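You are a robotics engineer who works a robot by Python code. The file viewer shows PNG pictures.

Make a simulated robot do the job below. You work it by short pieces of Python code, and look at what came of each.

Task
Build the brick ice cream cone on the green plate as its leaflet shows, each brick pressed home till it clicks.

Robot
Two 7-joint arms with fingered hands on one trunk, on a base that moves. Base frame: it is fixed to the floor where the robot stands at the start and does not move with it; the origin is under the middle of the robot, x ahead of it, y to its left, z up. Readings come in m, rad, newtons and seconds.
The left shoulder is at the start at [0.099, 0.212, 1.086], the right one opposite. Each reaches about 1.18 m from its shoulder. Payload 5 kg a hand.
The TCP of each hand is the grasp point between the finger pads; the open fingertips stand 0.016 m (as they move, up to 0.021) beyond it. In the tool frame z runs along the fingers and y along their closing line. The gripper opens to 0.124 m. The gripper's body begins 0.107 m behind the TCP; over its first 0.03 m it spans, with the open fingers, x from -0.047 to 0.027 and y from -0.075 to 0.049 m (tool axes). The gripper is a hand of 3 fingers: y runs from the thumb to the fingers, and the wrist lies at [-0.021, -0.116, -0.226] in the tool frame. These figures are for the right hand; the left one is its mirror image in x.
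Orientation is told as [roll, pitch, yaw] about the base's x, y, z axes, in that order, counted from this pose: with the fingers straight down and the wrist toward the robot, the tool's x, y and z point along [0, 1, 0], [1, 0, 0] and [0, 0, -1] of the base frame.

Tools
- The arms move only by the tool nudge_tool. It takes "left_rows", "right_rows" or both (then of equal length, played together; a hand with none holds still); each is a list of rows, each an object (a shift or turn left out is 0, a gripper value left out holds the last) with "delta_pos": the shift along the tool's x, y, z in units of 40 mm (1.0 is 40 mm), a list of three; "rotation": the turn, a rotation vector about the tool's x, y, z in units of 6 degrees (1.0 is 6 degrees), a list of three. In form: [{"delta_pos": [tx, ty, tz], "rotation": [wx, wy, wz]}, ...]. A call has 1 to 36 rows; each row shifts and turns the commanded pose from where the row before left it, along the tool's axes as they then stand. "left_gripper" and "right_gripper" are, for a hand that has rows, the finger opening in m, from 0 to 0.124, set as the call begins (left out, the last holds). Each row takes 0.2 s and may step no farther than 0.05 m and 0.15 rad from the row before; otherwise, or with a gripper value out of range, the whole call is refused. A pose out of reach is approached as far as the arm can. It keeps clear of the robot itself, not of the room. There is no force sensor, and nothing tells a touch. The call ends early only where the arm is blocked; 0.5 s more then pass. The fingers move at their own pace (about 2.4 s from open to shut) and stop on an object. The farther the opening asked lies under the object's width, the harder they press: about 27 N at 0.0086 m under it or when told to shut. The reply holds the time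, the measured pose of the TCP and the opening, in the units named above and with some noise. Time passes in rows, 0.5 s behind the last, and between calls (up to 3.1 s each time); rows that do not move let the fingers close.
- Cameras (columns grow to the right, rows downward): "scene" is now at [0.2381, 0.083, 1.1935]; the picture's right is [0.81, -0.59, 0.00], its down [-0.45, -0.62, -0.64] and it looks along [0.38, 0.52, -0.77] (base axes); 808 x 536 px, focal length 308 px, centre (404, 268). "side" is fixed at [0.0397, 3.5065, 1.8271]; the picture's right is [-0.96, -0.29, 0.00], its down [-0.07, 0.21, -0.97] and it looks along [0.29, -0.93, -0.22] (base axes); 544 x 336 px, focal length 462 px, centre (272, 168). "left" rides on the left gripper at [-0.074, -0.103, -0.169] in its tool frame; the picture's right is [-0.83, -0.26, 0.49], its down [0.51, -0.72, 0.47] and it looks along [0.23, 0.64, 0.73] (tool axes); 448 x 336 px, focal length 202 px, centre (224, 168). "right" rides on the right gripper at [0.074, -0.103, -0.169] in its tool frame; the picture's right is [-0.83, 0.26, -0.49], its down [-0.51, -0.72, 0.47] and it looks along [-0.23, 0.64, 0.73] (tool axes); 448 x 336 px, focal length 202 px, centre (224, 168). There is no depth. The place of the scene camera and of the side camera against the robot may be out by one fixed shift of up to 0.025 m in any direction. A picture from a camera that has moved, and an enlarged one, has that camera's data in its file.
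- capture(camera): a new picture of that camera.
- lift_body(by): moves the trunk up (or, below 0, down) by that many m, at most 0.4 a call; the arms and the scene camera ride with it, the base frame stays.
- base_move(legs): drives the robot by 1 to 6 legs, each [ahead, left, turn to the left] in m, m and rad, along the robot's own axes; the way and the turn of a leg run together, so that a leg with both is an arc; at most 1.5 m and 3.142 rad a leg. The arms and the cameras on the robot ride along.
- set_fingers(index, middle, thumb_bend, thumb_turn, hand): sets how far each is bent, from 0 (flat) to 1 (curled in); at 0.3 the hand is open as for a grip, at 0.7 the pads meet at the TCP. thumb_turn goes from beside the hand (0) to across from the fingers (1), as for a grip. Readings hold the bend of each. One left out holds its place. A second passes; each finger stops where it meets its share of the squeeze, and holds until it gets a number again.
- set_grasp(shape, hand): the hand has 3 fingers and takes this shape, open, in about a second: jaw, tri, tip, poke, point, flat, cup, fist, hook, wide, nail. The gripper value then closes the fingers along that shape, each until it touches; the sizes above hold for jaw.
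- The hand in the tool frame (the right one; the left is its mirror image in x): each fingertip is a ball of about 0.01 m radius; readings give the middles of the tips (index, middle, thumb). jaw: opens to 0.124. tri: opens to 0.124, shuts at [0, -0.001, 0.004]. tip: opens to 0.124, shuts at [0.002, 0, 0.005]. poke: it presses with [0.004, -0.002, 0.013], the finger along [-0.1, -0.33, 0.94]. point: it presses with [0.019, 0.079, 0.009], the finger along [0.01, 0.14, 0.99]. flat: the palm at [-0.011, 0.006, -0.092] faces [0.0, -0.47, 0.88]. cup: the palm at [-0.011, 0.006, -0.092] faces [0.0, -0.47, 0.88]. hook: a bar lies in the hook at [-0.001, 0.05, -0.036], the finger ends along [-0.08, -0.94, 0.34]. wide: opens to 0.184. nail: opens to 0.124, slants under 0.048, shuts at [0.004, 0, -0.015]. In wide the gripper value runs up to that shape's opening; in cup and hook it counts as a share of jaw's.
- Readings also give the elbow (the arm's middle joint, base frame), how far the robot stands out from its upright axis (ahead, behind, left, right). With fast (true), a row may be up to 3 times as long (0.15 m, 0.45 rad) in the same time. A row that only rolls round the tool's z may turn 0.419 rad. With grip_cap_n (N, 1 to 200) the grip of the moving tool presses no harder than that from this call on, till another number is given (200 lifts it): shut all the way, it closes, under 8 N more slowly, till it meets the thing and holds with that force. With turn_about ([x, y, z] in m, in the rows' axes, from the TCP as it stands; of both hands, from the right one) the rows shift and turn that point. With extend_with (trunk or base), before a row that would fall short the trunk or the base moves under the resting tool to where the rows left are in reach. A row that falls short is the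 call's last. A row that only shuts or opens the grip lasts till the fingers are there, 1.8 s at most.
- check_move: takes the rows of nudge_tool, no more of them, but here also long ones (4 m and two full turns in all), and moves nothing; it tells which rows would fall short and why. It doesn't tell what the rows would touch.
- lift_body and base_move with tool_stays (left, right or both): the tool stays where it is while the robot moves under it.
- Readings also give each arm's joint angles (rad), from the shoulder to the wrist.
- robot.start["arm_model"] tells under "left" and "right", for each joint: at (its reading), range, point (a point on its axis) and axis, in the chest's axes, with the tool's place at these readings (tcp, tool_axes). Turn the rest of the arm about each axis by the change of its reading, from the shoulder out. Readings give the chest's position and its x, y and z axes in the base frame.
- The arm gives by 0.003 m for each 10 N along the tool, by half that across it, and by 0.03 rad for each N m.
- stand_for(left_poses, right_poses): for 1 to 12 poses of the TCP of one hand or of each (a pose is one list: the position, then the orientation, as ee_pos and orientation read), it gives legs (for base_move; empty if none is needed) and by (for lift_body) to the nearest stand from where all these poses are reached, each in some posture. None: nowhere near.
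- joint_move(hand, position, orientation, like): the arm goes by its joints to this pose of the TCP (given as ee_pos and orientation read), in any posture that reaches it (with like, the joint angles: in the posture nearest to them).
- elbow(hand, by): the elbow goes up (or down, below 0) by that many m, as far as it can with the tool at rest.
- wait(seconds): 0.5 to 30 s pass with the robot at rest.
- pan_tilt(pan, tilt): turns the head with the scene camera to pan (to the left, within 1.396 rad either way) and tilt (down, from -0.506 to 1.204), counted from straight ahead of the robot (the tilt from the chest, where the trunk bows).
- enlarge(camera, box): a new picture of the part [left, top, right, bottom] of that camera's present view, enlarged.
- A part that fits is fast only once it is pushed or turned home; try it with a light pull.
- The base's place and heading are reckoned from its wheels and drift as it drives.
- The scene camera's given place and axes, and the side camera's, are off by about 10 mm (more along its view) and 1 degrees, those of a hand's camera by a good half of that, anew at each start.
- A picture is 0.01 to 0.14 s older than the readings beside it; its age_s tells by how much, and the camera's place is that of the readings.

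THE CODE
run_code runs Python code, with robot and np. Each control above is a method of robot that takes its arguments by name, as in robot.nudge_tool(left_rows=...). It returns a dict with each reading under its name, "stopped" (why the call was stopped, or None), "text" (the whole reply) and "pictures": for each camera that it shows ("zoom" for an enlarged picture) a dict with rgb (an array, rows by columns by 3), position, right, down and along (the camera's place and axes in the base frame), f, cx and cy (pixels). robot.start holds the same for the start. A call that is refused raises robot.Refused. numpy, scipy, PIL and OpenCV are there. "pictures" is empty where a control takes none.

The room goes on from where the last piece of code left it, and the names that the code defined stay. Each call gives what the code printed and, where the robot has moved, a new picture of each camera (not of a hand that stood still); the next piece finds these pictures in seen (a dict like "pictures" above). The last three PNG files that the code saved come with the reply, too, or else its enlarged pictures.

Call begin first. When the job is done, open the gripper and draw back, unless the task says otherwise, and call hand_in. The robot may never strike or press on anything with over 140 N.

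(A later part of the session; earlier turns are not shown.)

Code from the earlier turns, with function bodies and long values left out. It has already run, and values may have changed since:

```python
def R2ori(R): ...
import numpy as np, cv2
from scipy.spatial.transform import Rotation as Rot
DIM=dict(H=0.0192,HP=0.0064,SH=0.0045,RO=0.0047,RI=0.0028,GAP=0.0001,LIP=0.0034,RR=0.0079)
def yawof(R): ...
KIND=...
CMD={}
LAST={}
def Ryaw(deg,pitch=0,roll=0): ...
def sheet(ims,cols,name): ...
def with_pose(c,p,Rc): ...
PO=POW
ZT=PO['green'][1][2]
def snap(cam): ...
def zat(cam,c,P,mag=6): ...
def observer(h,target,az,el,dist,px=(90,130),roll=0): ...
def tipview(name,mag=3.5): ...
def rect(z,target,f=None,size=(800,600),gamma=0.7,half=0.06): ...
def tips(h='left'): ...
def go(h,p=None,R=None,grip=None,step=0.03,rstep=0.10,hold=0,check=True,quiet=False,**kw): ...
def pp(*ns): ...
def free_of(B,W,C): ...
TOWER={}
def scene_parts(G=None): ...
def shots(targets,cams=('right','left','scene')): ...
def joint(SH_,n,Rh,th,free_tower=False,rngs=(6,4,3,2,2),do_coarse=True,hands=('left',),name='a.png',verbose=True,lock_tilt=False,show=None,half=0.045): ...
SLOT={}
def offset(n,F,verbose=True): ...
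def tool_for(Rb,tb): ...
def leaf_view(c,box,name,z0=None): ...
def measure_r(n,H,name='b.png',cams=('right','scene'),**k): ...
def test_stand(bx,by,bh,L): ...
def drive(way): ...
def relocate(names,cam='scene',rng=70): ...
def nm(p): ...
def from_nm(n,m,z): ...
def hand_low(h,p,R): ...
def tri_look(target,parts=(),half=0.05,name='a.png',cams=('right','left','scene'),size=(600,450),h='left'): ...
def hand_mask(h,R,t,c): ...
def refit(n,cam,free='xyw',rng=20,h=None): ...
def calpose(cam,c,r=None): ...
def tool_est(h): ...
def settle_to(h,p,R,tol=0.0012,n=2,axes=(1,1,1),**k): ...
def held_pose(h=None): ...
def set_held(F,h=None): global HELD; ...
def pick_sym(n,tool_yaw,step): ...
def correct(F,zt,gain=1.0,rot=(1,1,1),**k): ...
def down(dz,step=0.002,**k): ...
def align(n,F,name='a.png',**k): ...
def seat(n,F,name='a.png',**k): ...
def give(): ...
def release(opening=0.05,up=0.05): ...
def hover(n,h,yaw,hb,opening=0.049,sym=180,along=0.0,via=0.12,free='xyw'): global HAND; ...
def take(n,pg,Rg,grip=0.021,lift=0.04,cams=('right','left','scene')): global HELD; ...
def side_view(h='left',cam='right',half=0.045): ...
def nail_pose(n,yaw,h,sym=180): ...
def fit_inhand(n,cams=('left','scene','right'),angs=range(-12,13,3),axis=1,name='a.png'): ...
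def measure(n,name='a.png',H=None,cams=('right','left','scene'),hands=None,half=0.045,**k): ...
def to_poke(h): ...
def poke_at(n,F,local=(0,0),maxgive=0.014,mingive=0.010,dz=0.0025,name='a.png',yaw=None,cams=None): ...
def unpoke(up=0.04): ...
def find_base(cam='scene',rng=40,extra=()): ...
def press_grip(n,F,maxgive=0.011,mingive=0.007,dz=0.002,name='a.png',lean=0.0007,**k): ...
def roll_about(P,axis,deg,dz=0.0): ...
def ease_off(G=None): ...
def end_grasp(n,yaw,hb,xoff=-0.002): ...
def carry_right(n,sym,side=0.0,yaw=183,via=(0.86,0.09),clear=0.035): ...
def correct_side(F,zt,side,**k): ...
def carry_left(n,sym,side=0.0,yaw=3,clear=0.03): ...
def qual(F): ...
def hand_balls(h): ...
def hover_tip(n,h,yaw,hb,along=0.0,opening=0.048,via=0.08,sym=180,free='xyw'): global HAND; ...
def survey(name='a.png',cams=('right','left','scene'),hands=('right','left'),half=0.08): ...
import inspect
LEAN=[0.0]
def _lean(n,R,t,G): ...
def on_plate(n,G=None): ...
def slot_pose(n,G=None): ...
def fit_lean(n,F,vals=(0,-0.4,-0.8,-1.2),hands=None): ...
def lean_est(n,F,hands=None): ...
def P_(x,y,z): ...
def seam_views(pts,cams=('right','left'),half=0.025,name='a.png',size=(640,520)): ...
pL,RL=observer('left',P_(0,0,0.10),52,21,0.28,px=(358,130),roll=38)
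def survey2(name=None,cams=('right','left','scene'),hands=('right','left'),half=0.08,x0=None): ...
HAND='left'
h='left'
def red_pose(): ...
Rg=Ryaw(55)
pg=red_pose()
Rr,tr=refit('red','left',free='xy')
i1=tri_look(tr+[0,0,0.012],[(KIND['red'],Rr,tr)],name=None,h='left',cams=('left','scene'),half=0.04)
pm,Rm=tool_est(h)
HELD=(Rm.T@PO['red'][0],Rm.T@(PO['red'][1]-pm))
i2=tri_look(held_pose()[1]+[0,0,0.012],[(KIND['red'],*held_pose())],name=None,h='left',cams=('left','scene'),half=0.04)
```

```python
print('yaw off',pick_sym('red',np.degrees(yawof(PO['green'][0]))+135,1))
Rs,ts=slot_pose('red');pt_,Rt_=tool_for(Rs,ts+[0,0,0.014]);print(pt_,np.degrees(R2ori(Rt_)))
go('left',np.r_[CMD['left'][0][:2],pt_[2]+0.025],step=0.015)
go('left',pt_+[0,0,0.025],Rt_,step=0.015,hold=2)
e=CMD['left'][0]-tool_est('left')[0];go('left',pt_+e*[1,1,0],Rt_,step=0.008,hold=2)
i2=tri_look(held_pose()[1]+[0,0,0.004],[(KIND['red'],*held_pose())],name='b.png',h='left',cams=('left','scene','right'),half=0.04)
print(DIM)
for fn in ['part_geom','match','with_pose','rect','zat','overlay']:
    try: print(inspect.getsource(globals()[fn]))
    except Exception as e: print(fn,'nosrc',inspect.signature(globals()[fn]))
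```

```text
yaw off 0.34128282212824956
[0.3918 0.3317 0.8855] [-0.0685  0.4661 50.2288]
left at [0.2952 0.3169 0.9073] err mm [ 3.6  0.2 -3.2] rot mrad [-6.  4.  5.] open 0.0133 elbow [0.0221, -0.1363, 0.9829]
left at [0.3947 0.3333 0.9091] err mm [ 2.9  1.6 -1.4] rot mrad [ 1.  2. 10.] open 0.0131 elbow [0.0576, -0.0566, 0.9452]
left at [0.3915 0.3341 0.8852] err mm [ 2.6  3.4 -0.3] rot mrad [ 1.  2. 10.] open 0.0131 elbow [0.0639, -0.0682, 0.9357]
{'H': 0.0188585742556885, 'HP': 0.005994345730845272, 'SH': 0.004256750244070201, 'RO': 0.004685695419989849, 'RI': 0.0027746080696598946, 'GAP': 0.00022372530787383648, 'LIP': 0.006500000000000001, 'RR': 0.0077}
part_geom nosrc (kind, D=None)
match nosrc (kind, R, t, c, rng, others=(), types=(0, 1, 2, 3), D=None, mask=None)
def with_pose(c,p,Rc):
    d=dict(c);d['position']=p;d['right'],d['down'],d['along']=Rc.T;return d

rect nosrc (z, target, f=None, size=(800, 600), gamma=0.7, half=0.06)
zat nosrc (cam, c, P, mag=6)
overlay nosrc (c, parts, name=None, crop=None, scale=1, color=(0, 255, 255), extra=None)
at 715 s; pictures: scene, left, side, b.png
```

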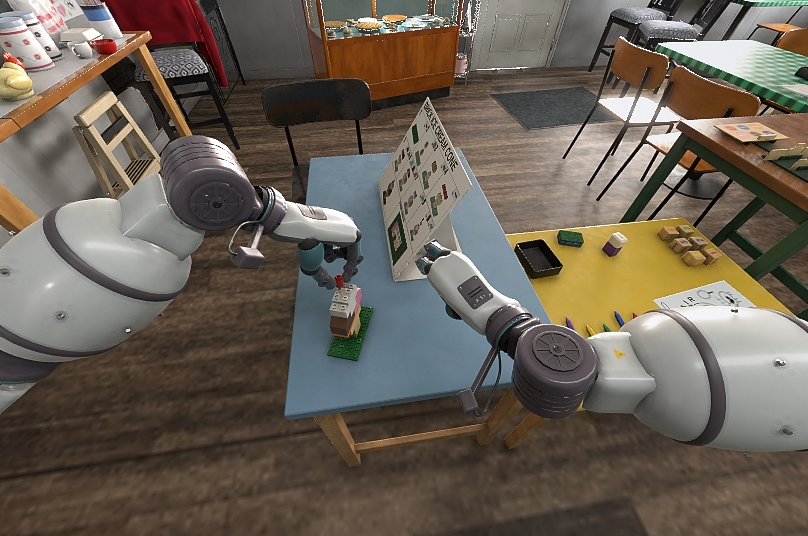

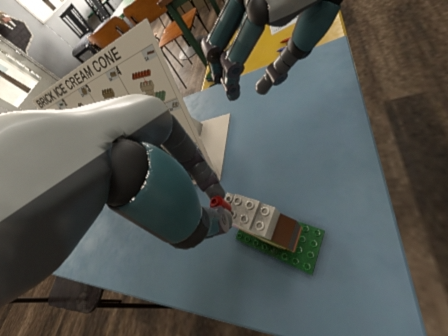

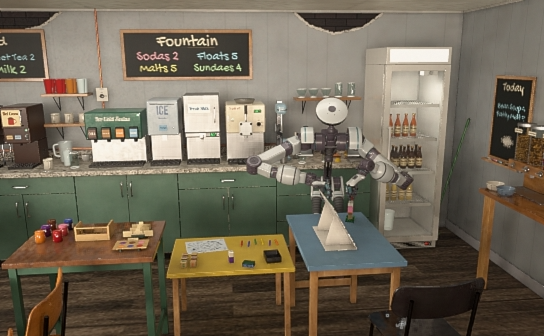

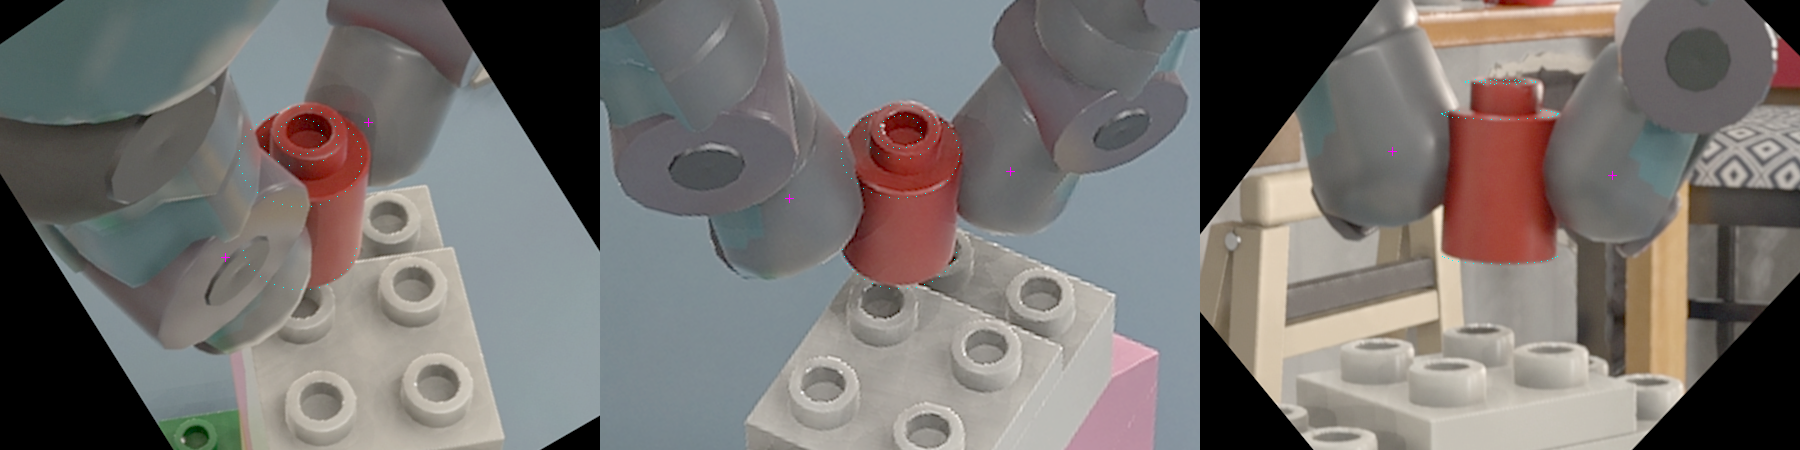

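```python
from scipy.optimize import least_squares
RED_R=[0.0075]
def red_fit(F,Rh,th,name='a.png',free_r=False):
    ims=[];data=[]
    for s in F['S']:
        if not s['z']: continue
        c=with_pose(s['z'][0],*F['CP'][s['cam']]);r=rect(c,th+[0,0,0.006],half=0.03,size=(640,640));im=r['rgb'].astype(float)
        q=(im[...,0]-im[...,1])/(im[...,0]+im[...,1]+20);q=cv2.GaussianBlur(q,(0,0),1.0)
        m=(q>0.15).astype(np.uint8);n_,lab=cv2.connectedComponents(m)
        Rc=np.stack([r['right'],r['down'],r['along']],1);pr=lambda P,r=r,Rc=Rc:(lambda X:X[:,:2]/X[:,2:]*r['f']+[r['cx'],r['cy']])((P-r['position'])@Rc)
        u=pr((th+Rh[:,2]*0.008)[None])[0].round().astype(int);k=np.bincount(lab[u[1]-25:u[1]+25,u[0]-5:u[0]+45].ravel(),minlength=2)[1:].argmax()+1
        ct=max(cv2.findContours((lab==k).astype(np.uint8),cv2.RETR_EXTERNAL,cv2.CHAIN_APPROX_NONE)[0],key=len)[:,0].astype(float)[::3]
        data.append((s['cam'],r,pr,ct))
    a=np.linspace(0,2*np.pi,64,endpoint=False);U=np.stack([np.cos(a),np.sin(a),0*a],1)
    def model(x):
        R=Rot.from_rotvec([x[3]*0.01,x[4]*0.01,0]).as_matrix()@Rh;t=th+x[:3]*0.001;rr=RED_R[0]+(x[5]*0.001 if free_r else 0)
        body=np.vstack([U*rr,U*rr+[0,0,0.019]])@R.T+t;stud=np.vstack([U*0.0047+[0,0,0.019],U*0.0047+[0,0,0.0233]])@R.T+t
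        return R,t,body,stud
    from scipy.spatial import ConvexHull
    def res(x):
        R,t,body,stud=model(x);o=[]
        for cam,r,pr,ct in data:
            d=[(lambda E:(ct@E[:,:2].T+E[:,2]).max(1))(ConvexHull(pr(P)).equations) for P in (body,stud)]
            o.append(np.minimum(*d)+0.5)
        return np.concatenate(o+[x*0.02])
    x=np.zeros(6)
    for fs in(8,3,1.2): x=least_squares(res,x,loss='cauchy',f_scale=fs,diff_step=None,x_scale=1.0).x
    R,t,body,stud=model(x);rs=res(x)[:-6]
    for cam,r,pr,ct in data:
        im=r['rgb'].copy()
        for P in (body,stud):
            p=pr(P);hh=ConvexHull(p);cv2.polylines(im,[(p[hh.vertices]*8).round().astype(np.int32)],True,(0,255,255),1,cv2.LINE_AA,3)
        Rs,ts=slot_pose('red',F['G']);cv2.polylines(im,[(pr(U*0.0047+ts+[0,0,0.0043])*8).round().astype(np.int32)],True,(255,0,255),1,cv2.LINE_AA,3)
        ims.append(im)
    if name: sheet(ims,3,name)
    Rs,ts=slot_pose('red',F['G']);F['H']=(R,t);F['d']=t-ts;F['rv']=np.cross(Rs[:,2],R[:,2])
    print('  red offset mm',(F['d']*1000).round(2),'tilt deg',np.degrees(F['rv']).round(2),'inl %.2f'%(np.abs(rs)<1.5).mean(),'r %.2f'%(RED_R[0]*1000+(x[5] if free_r else 0)))
    return F
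def measure_red(H=None,name='a.png',cams=('right','left','scene'),**k):
    Rh,th=H or held_pose()
    S_=shots([(th+[0,0,0.002],0.03),(PO['green'][1]+[0,0,0.01+0.3*(th[2]-ZT)],0.06)],cams=cams)
    F=joint(S_,None,None,None,name=None,hands=('left',),verbose=False);F['S']=S_
    print('  ',{c+kk:'%.2f'%(a/b) for (c,kk),(a,b) in F['q'].items()},'plate',((F['G'][1]-PO['green'][1])[:2]*1000).round(1))
    return red_fit(F,Rh,th,name=name,**k)
LEAN[0]=0.3
F=measure_red(free_r=True)
```

```text
{'rS': '0.70', 'lS': '0.72', 'sS': '0.82'} plate [-0.   0.1]
  red offset mm [ 0.23  2.75 14.38] tilt deg [-1.95  3.88  0.02] inl 0.41 r 7.60
at 715 s; pictures: a.png
```

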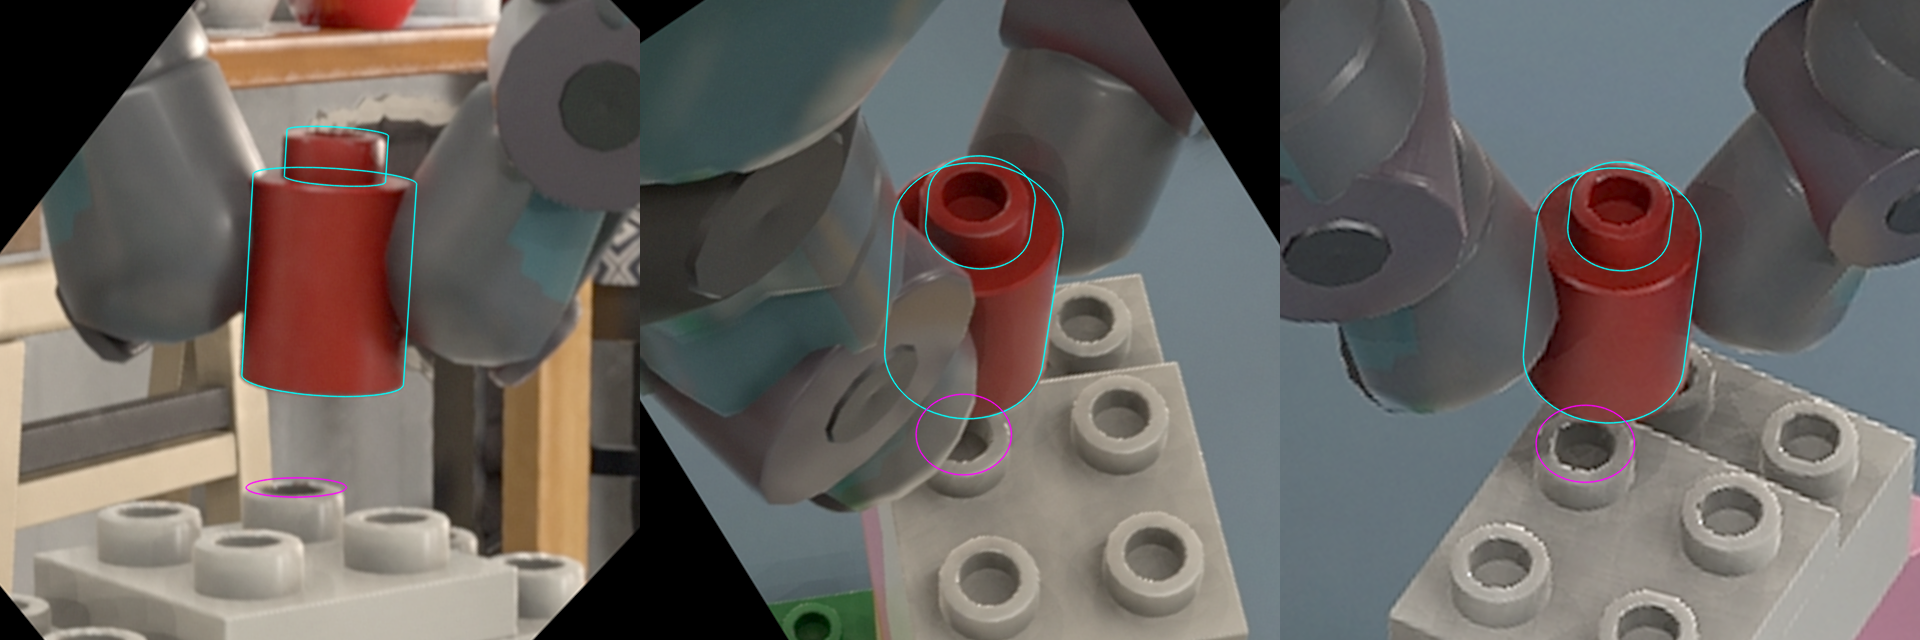

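```python
RED_R[0]=0.00755
PO['green']=F['G'];set_held(F)
correct(F,0.009,gain=0.85,quiet=True);F=measure_red();set_held(F)
correct(F,0.0062,gain=0.85,quiet=True);F=measure_red();set_held(F)
```

```text
{'rS': '0.68', 'lS': '0.78', 'sS': '0.81'} plate [ 0.3 -0.3]
  red offset mm [-0.46  0.04  7.89] tilt deg [-0.46  0.68  0.  ] inl 0.37 r 7.55
   {'rS': '0.69', 'lS': '0.78', 'sS': '0.81'} plate [-0.4 -0.4]
  red offset mm [ 0.39 -0.95  6.42] tilt deg [-0.14 -0.38 -0.  ] inl 0.38 r 7.55
at 717 s; pictures: scene, left, side, a.png
```

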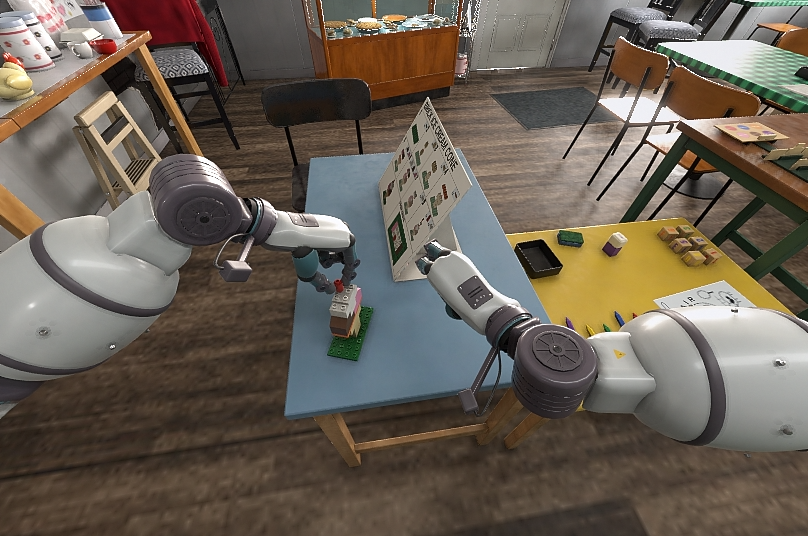

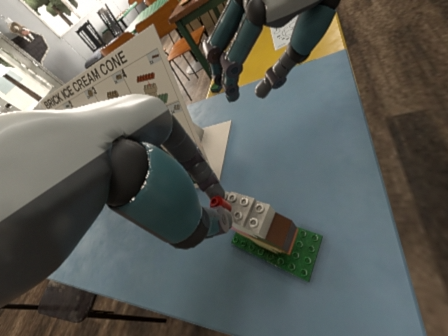

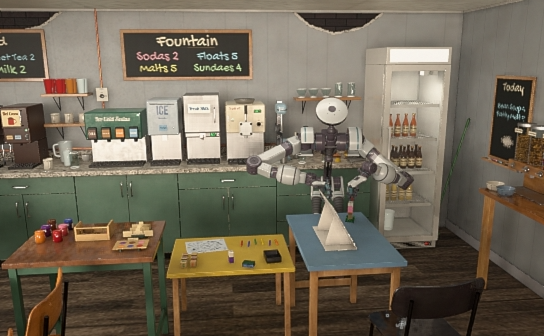

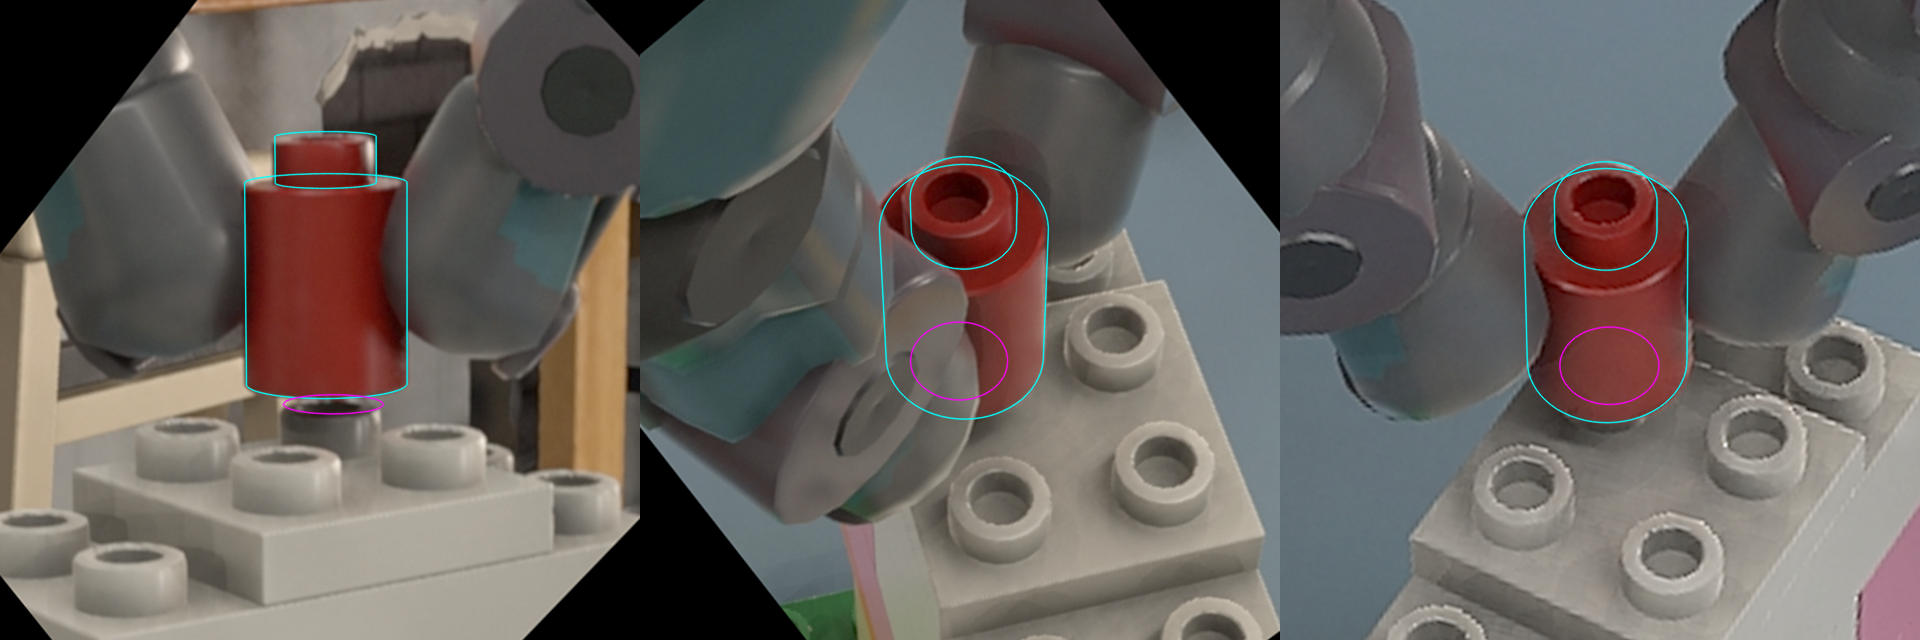

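```python
BIAS=np.array([0.00018,0.0002,0])
for zt in (0.0052,0.0036,0.0024):
    F['d']=F['d']+BIAS
    if zt<0.005 and np.linalg.norm(F['d'][:2])>0.0009: print('off');break
    correct(F,zt,gain=0.75,rot=(0,0,0),quiet=True);F=measure_red();set_held(F);print(((tool_est(HAND)[0]-CMD[HAND][0])*1000).round(1))
```

```text
{'rS': '0.68', 'lS': '0.77', 'sS': '0.80'} plate [-0.5 -0.5]
  red offset mm [-0.29 -0.01  5.22] tilt deg [-1.03  0.28  0.  ] inl 0.29 r 7.55
[1.8 1.7 0.6]
   {'rS': '0.67', 'lS': '0.79', 'sS': '0.80'} plate [ 0.5 -0. ]
  red offset mm [-0.29 -0.2   3.52] tilt deg [-0.29  0.1   0.  ] inl 0.39 r 7.55
[ 3.5  2.4 -1.4]
   {'rS': '0.68', 'lS': '0.79', 'sS': '0.80'} plate [ 0.5 -0. ]
  red offset mm [-0.26 -0.17  3.2 ] tilt deg [-0.05 -0.19 -0.  ] inl 0.43 r 7.55
[ 3.4  2.5 -0.7]
at 719 s; pictures: scene, left, side, a.png
```

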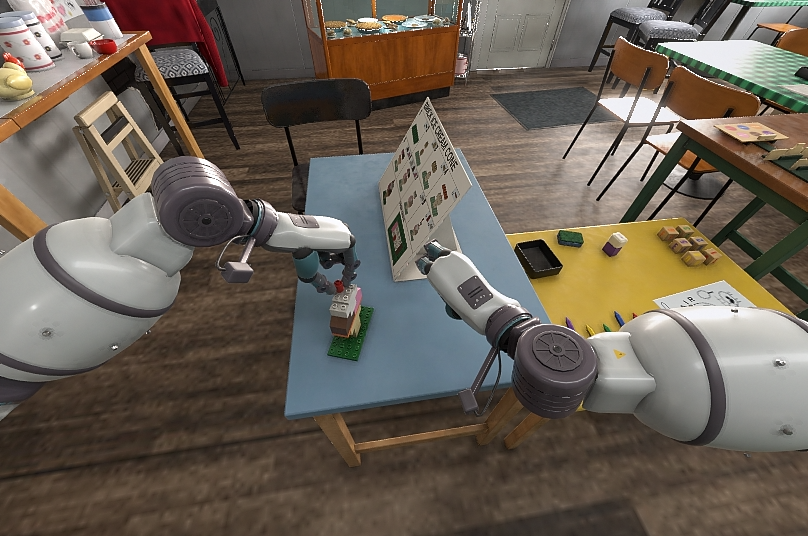

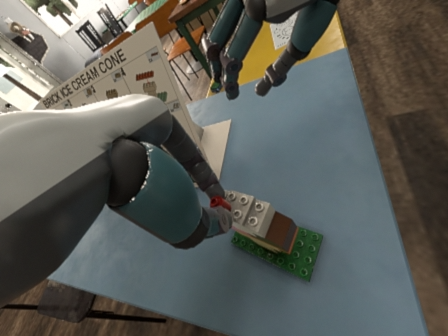

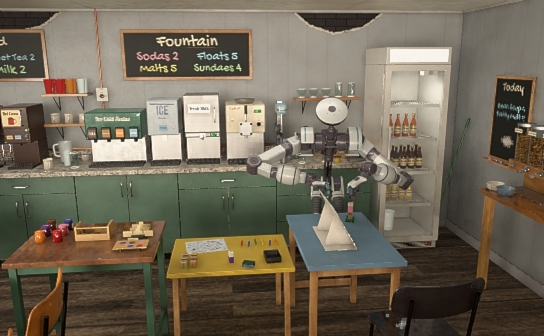

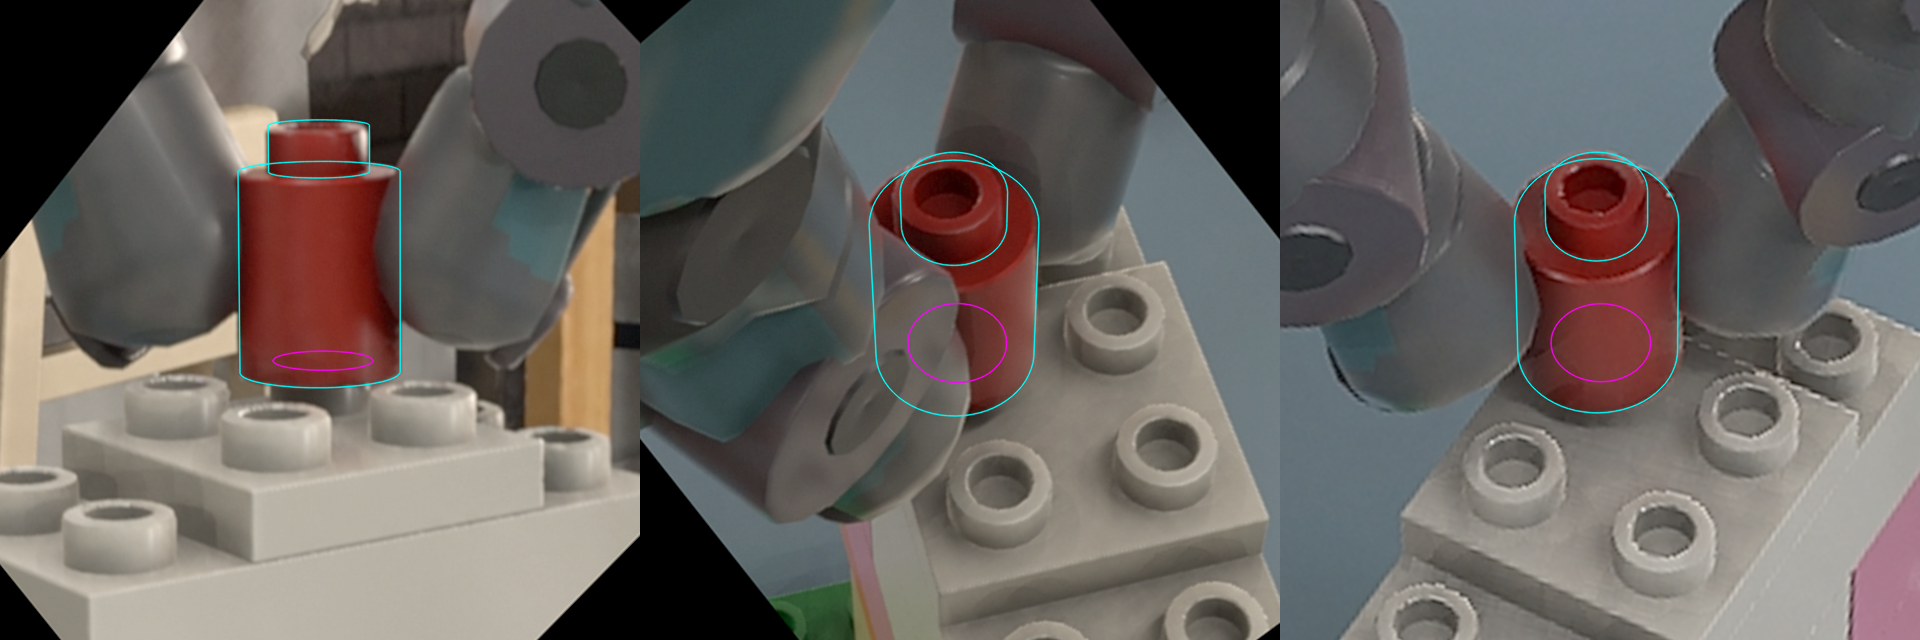

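```python
z0=HELD[1][2]
for i in range(8):
    down(0.0012,quiet=True);F=measure_red();set_held(F);e=tool_est(HAND)[0]-CMD[HAND][0]
    print('   hand-cmd',(e*1000).round(1),'slip %.1f'%((z0-HELD[1][2])*1000))
    if np.abs(F['rv']).max()>0.06 or np.linalg.norm(F['d'][:2])>0.001 or e[2]>0.0035: break
    if F['d'][2]<0.0003 and e[2]>0.002: break
```

```text
{'rS': '0.68', 'lS': '0.78', 'sS': '0.81'} plate [0.1 0.2]
  red offset mm [-0.3  -0.16  2.44] tilt deg [0.29 0.13 0.  ] inl 0.41 r 7.55
   hand-cmd [2.6 2.9 0.5] slip -0.0
   {'rS': '0.69', 'lS': '0.79', 'sS': '0.81'} plate [ 0.4 -0.2]
  red offset mm [-0.29 -0.19  1.21] tilt deg [0.22 0.14 0.  ] inl 0.37 r 7.55
   hand-cmd [ 3.3  1.9 -0.2] slip 0.1
   {'rS': '0.67', 'lS': '0.78', 'sS': '0.81'} plate [-0.   0.1]
  red offset mm [-0.39 -0.12  0.24] tilt deg [0.72 1.53 0.01] inl 0.34 r 7.55
   hand-cmd [ 2.5  2.2 -0.3] slip 0.2
   {'rS': '0.65', 'lS': '0.77', 'sS': '0.80'} plate [-0.1  0.3]
  red offset mm [-0.28 -0.11  0.21] tilt deg [0.76 1.13 0.01] inl 0.30 r 7.55
   hand-cmd [2.2 2.4 0.6] slip 0.1
   {'rS': '0.64', 'lS': '0.77', 'sS': '0.81'} plate [-0.1  0.2]
  red offset mm [-0.33 -0.1   0.18] tilt deg [0.73 1.3  0.01] inl 0.33 r 7.55
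   hand-cmd [2.2 2.4 1.7] slip 0.4
   {'rS': '0.65', 'lS': '0.77', 'sS': '0.80'} plate [-0.1  0.3]
  red offset mm [-0.33 -0.1   0.19] tilt deg [0.71 1.37 0.01] inl 0.32 r 7.55
   hand-cmd [2.2 2.4 2.8] slip 0.5
at 722 s; pictures: scene, left, side, a.png
```

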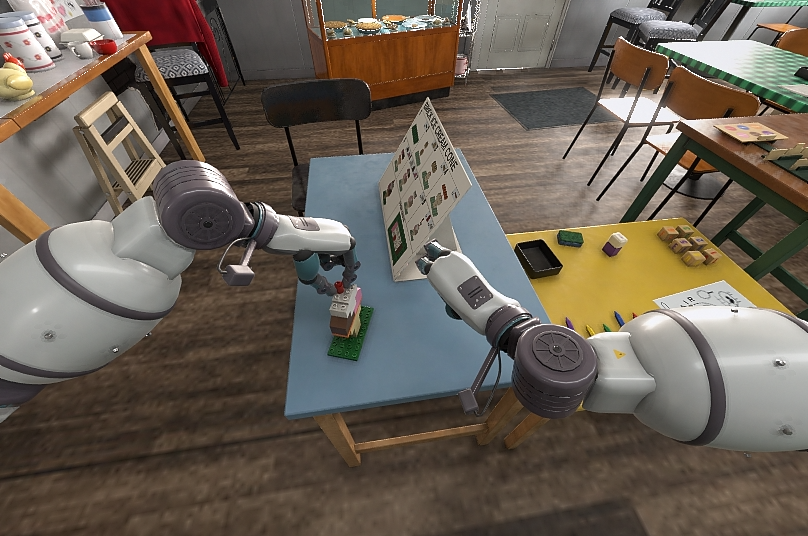

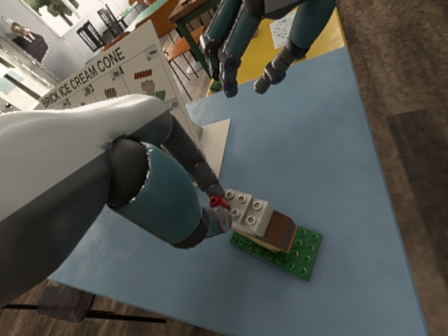

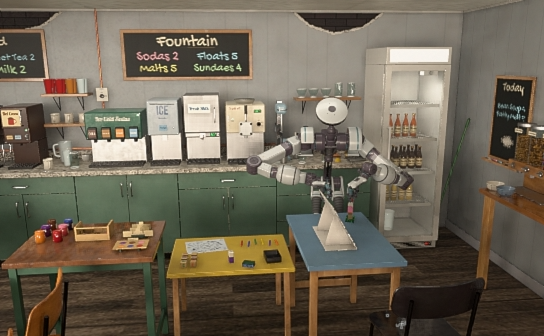

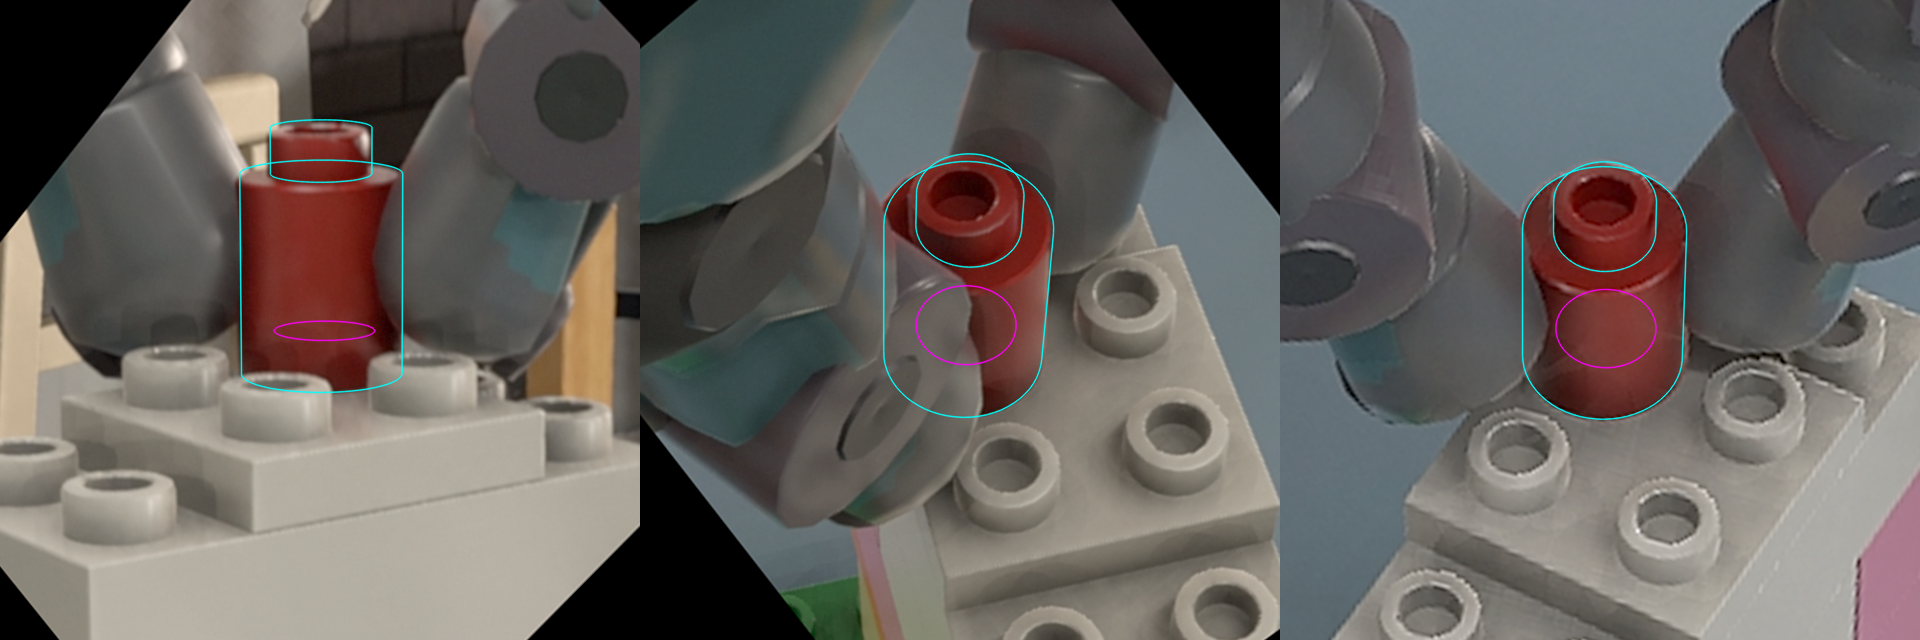

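```python
PO['green']=F['G'];HR=F['H']
go(h,CMD[h][0]+[0,0,0.0028],step=0.002,hold=2,quiet=True)
go(h,grip=0.03,hold=4,quiet=True)
go(h,CMD[h][0]+[0,0,0.055],step=0.008,hold=1,grip_cap_n=200)
go(h,np.array([0.28,0.32,0.95]),Ryaw(45))
LAST['r']=robot.set_grasp(shape='jaw',hand='left')
go('left',pL+[0,0,0.06],RL,grip=0.03);go('left',pL,RL,hold=2)
LEAN[0]=0;find_base();out=survey(half=0.09)
LEAN[0]=0.3;F=measure_red(H=HR,name='b.png');LEAN[0]=0
```

```text
left at [0.3909 0.3302 0.9237] err mm [ 3.2  2.1 -1. ] rot mrad [-5.  3. 11.] open 0.0301 elbow [0.05, -0.0749, 0.9462]
left at [0.2835 0.322  0.9479] err mm [ 3.5  2.  -2.1] rot mrad [-1.  1.  7.] open 0.0301 elbow [0.0165, -0.113, 0.9961]
left at [0.2302 0.3249 0.9415] err mm [1.7 2.  0.4] rot mrad [-3. -3.  9.] open 0.0303 elbow [0.0525, -0.3193, 0.9498]
left at [0.23   0.3231 0.8798] err mm [ 1.5  0.2 -1.3] rot mrad [-6.  0. 11.] open 0.0304 elbow [0.0618, -0.3312, 0.9442]
  base moved [-0.1 -0.1  0. ] deg -0.10 [(1024, 1054, 0.21)]
  fit {'rS': '4091/6078', 'lS': '4988/6203', 'sS': '8236/9989'} plate moved mm [0.35 0.07] deg -0.01
  tanA     mm [-0.04 -0.07  0.04] deg [ 0.16  0.5  -0.  ]
  tanB     mm [ 0.04 -0.17  0.4 ] deg [-0.27  0.21  0.1 ]
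  tan24    mm [ 0.1  -0.17  0.35] deg [0.67 0.39 0.17]
  orange   mm [ 0.07 -0.42  0.33] deg [0.34 0.2  0.18]
  pink23   mm [ 0.34 -0.49  0.13] deg [ 0.41 -0.16  0.29]
  brown23  mm [-0.1  -0.35 -0.01] deg [0.39 0.63 0.05]
  white22  mm [ 0.43 -0.54 -0.02] deg [0.33 0.75 0.28]
  pinkS    mm [ 0.76 -0.51  0.89] deg [0.77 1.52 0.17]
  brownS   mm [ 0.01 -0.43  0.07] deg [0.3  0.12 0.12]
  whiteP   mm [ 0.52 -0.57  0.38] deg [ 0.53  1.21 -0.12]
  white24  mm [ 0.32 -0.63  0.11] deg [0.23 0.54 0.22]
  inliers 0.91
   {'rS': '0.67', 'lS': '0.78', 'sS': '0.82'} plate [-0.2  0.1]
  red offset mm [-0.17 -0.    0.01] tilt deg [ 0.57 -0.08 -0.  ] inl 0.45 r 7.55
at 733 s; pictures: scene, left, side, a.png, b.png
```

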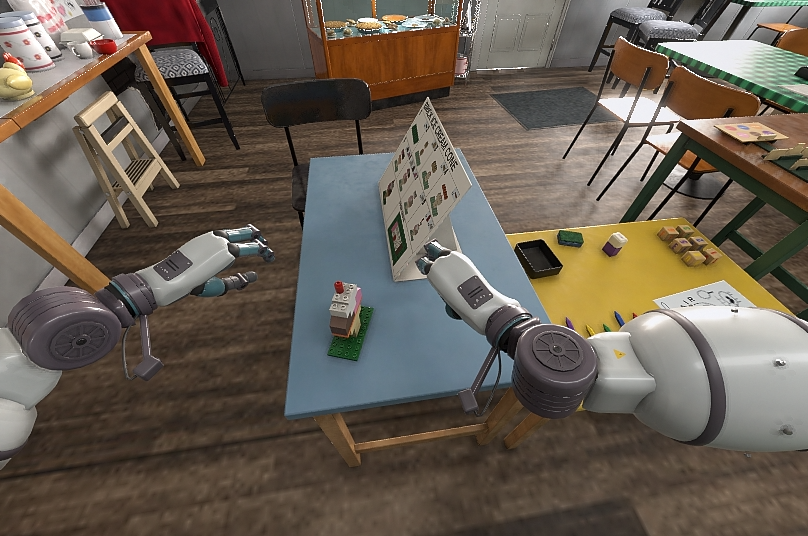

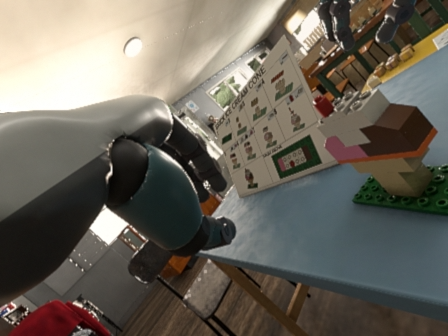

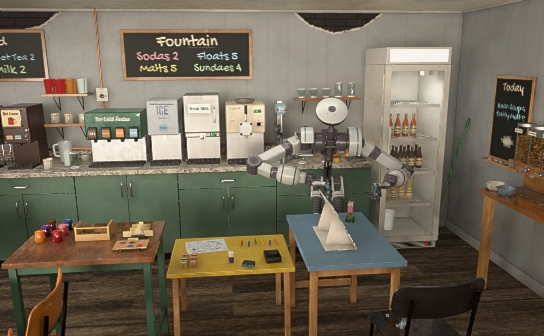

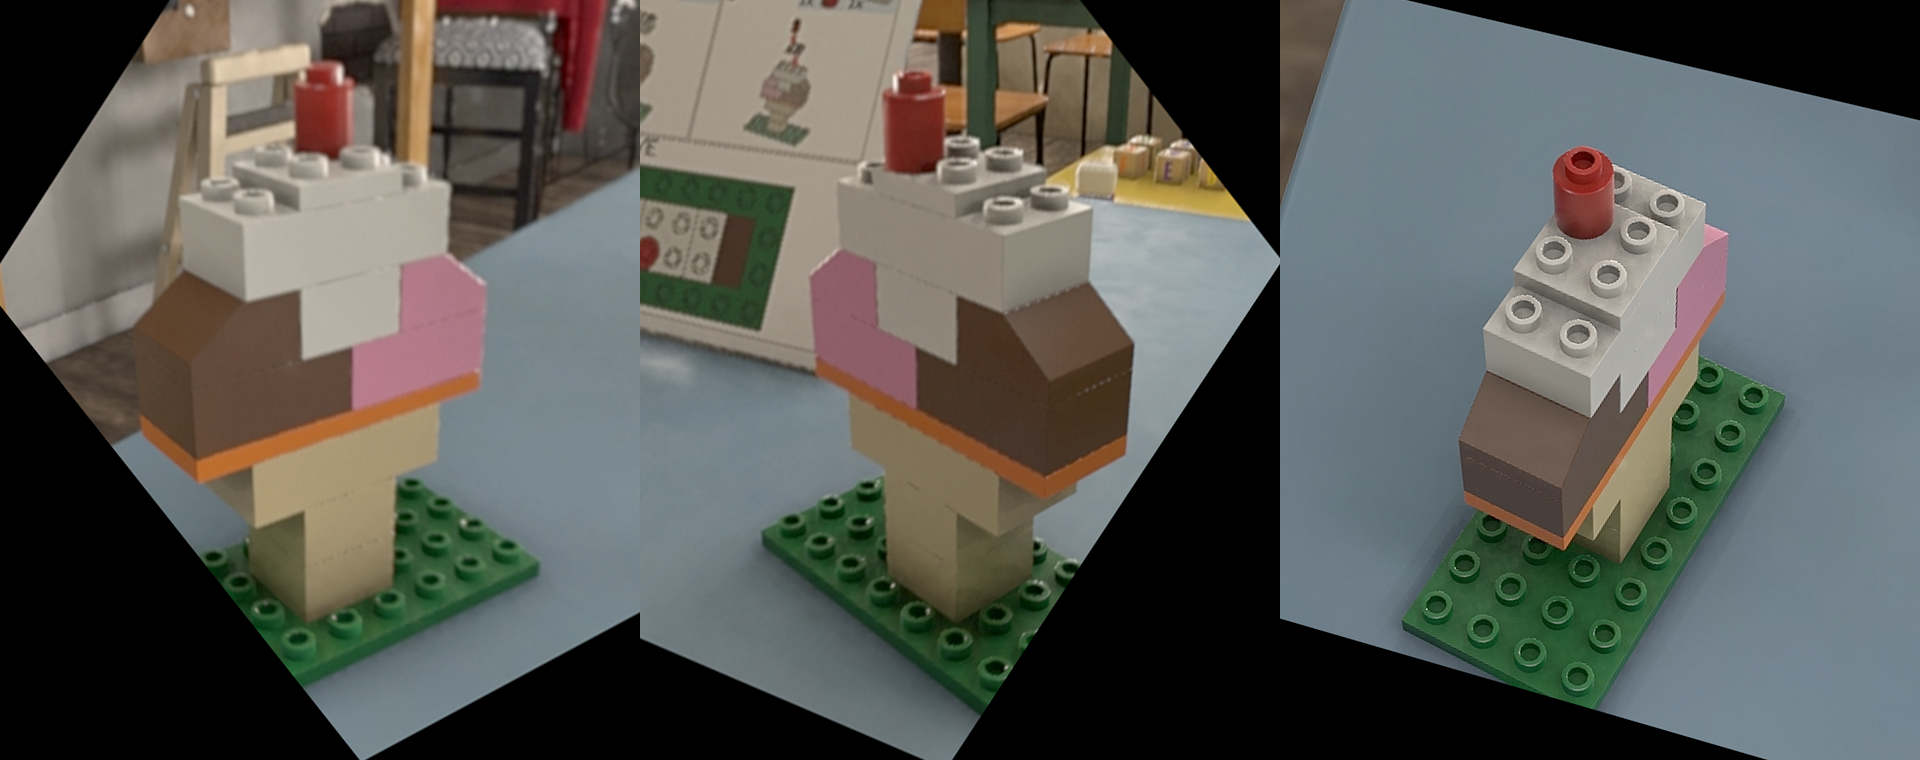

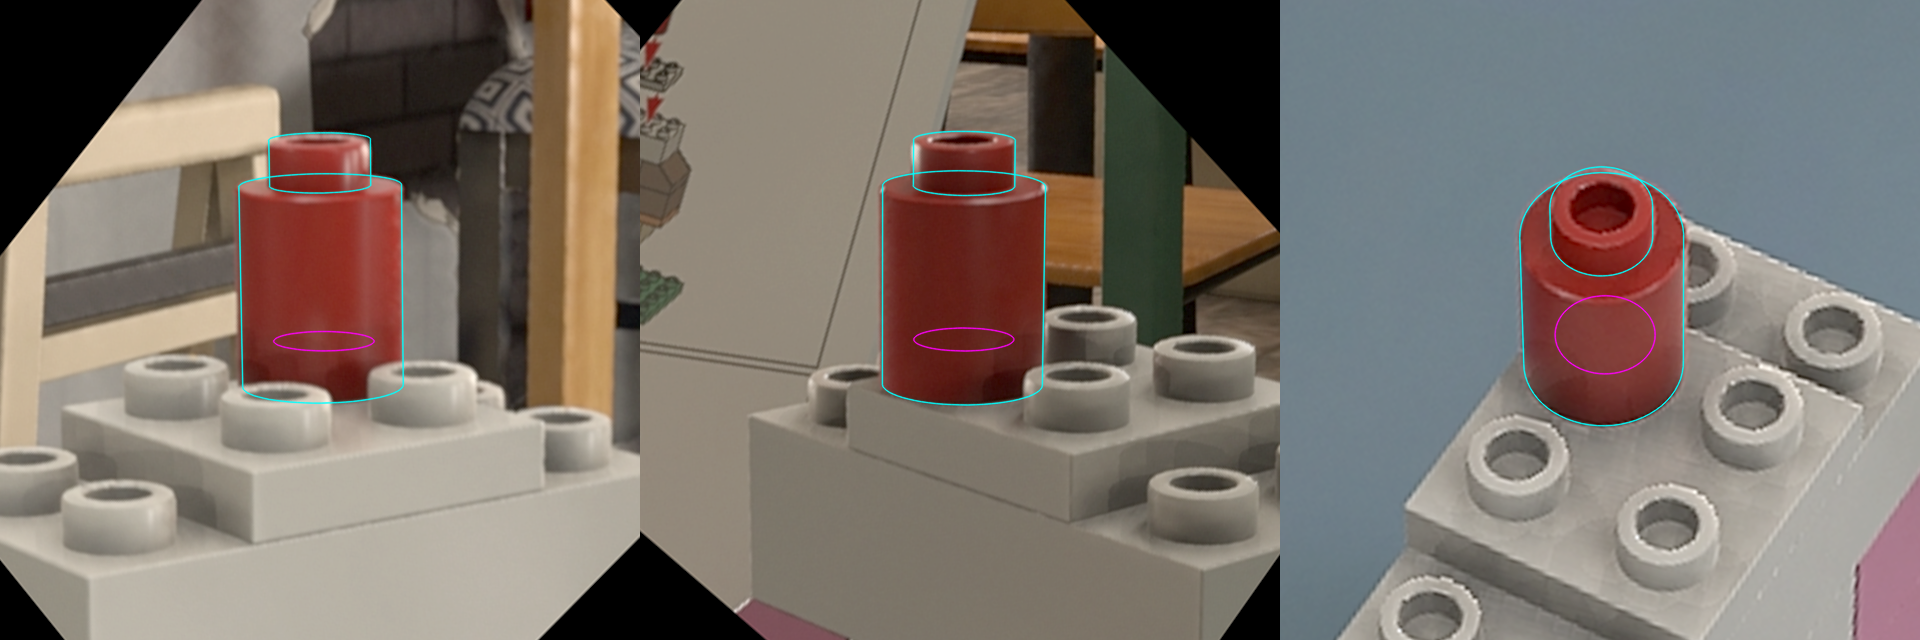

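```python
TOWER['red']=SLOT['red']
pV,RV=observer('left',P_(-0.03,-0.016,0.092),15,7,0.21,px=(358,130),roll=38)
print(pV,nm(pV),np.degrees(R2ori(RV)))
box=np.array([[x,y,z] for x in(-0.035,0.05) for y in(-0.09,0.06) for z in(-0.16,0.02)]+[[0.021,-0.116,-0.226],[-0.074,-0.103,-0.169]])
W=box@RV.T+pV
print(np.c_[W,[PO['green'][0].T@(w-PO['green'][1]) for w in W],[nm(w)[0] for w in W]].round(3))
```

```text
[0.3004 0.4687 0.8367] [0.476 0.303 0.837] [ 13.5395 -53.239   23.7153]
[[ 0.172  0.334  0.853 -0.03  -0.228  0.133  0.303]
 [ 0.283  0.429  0.748 -0.115 -0.109  0.028  0.444]
 [ 0.254  0.37   0.973 -0.059 -0.143  0.253  0.393]
 [ 0.365  0.465  0.868 -0.145 -0.024  0.148  0.533]
 [ 0.124  0.403  0.865 -0.103 -0.27   0.145  0.288]
 [ 0.235  0.498  0.76  -0.188 -0.151  0.04   0.428]
 [ 0.206  0.439  0.985 -0.132 -0.185  0.265  0.378]
 [ 0.318  0.534  0.88  -0.218 -0.066  0.16   0.518]
 [ 0.085  0.339  0.878 -0.042 -0.314  0.158  0.226]
 [ 0.181  0.294  0.842  0.01  -0.222  0.122  0.295]]
at 733 s; pictures: none, as the robot has not moved
```

```python
go('left',(pL+pV)/2+[-0.03,0,0.03],Rot.from_matrix(np.stack([RL,RV])).mean().as_matrix(),step=0.02)
go('left',pV+[0,0,0.005],RV,step=0.02,hold=2)
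c=snap('left');ims=[]
for p in [P_(-0.032,-0.016,0.092),P_(0.03,-0.016,0.092),P_(0,-0.016,0.125),P_(-0.03,-0.016,0.066),P_(0.03,-0.016,0.066),P_(0,-0.016,0.03)]:
    ims.append(rect(zat('left',c,p,mag=6),p,half=0.026,size=(640,520))['rgb'])
sheet(ims,3,'a.png')
```

```text
left at [0.2353 0.3986 0.8863] err mm [ 0.8  2.8 -2.6] rot mrad [-5.  0. 11.] open 0.0304 elbow [0.0734, -0.2274, 0.896]
left at [0.3015 0.47   0.8393] err mm [ 1.1  1.3 -2.4] rot mrad [-6.  4.  5.] open 0.0304 elbow [0.1417, -0.0955, 0.8413]
at 736 s; pictures: scene, left, side, a.png
```

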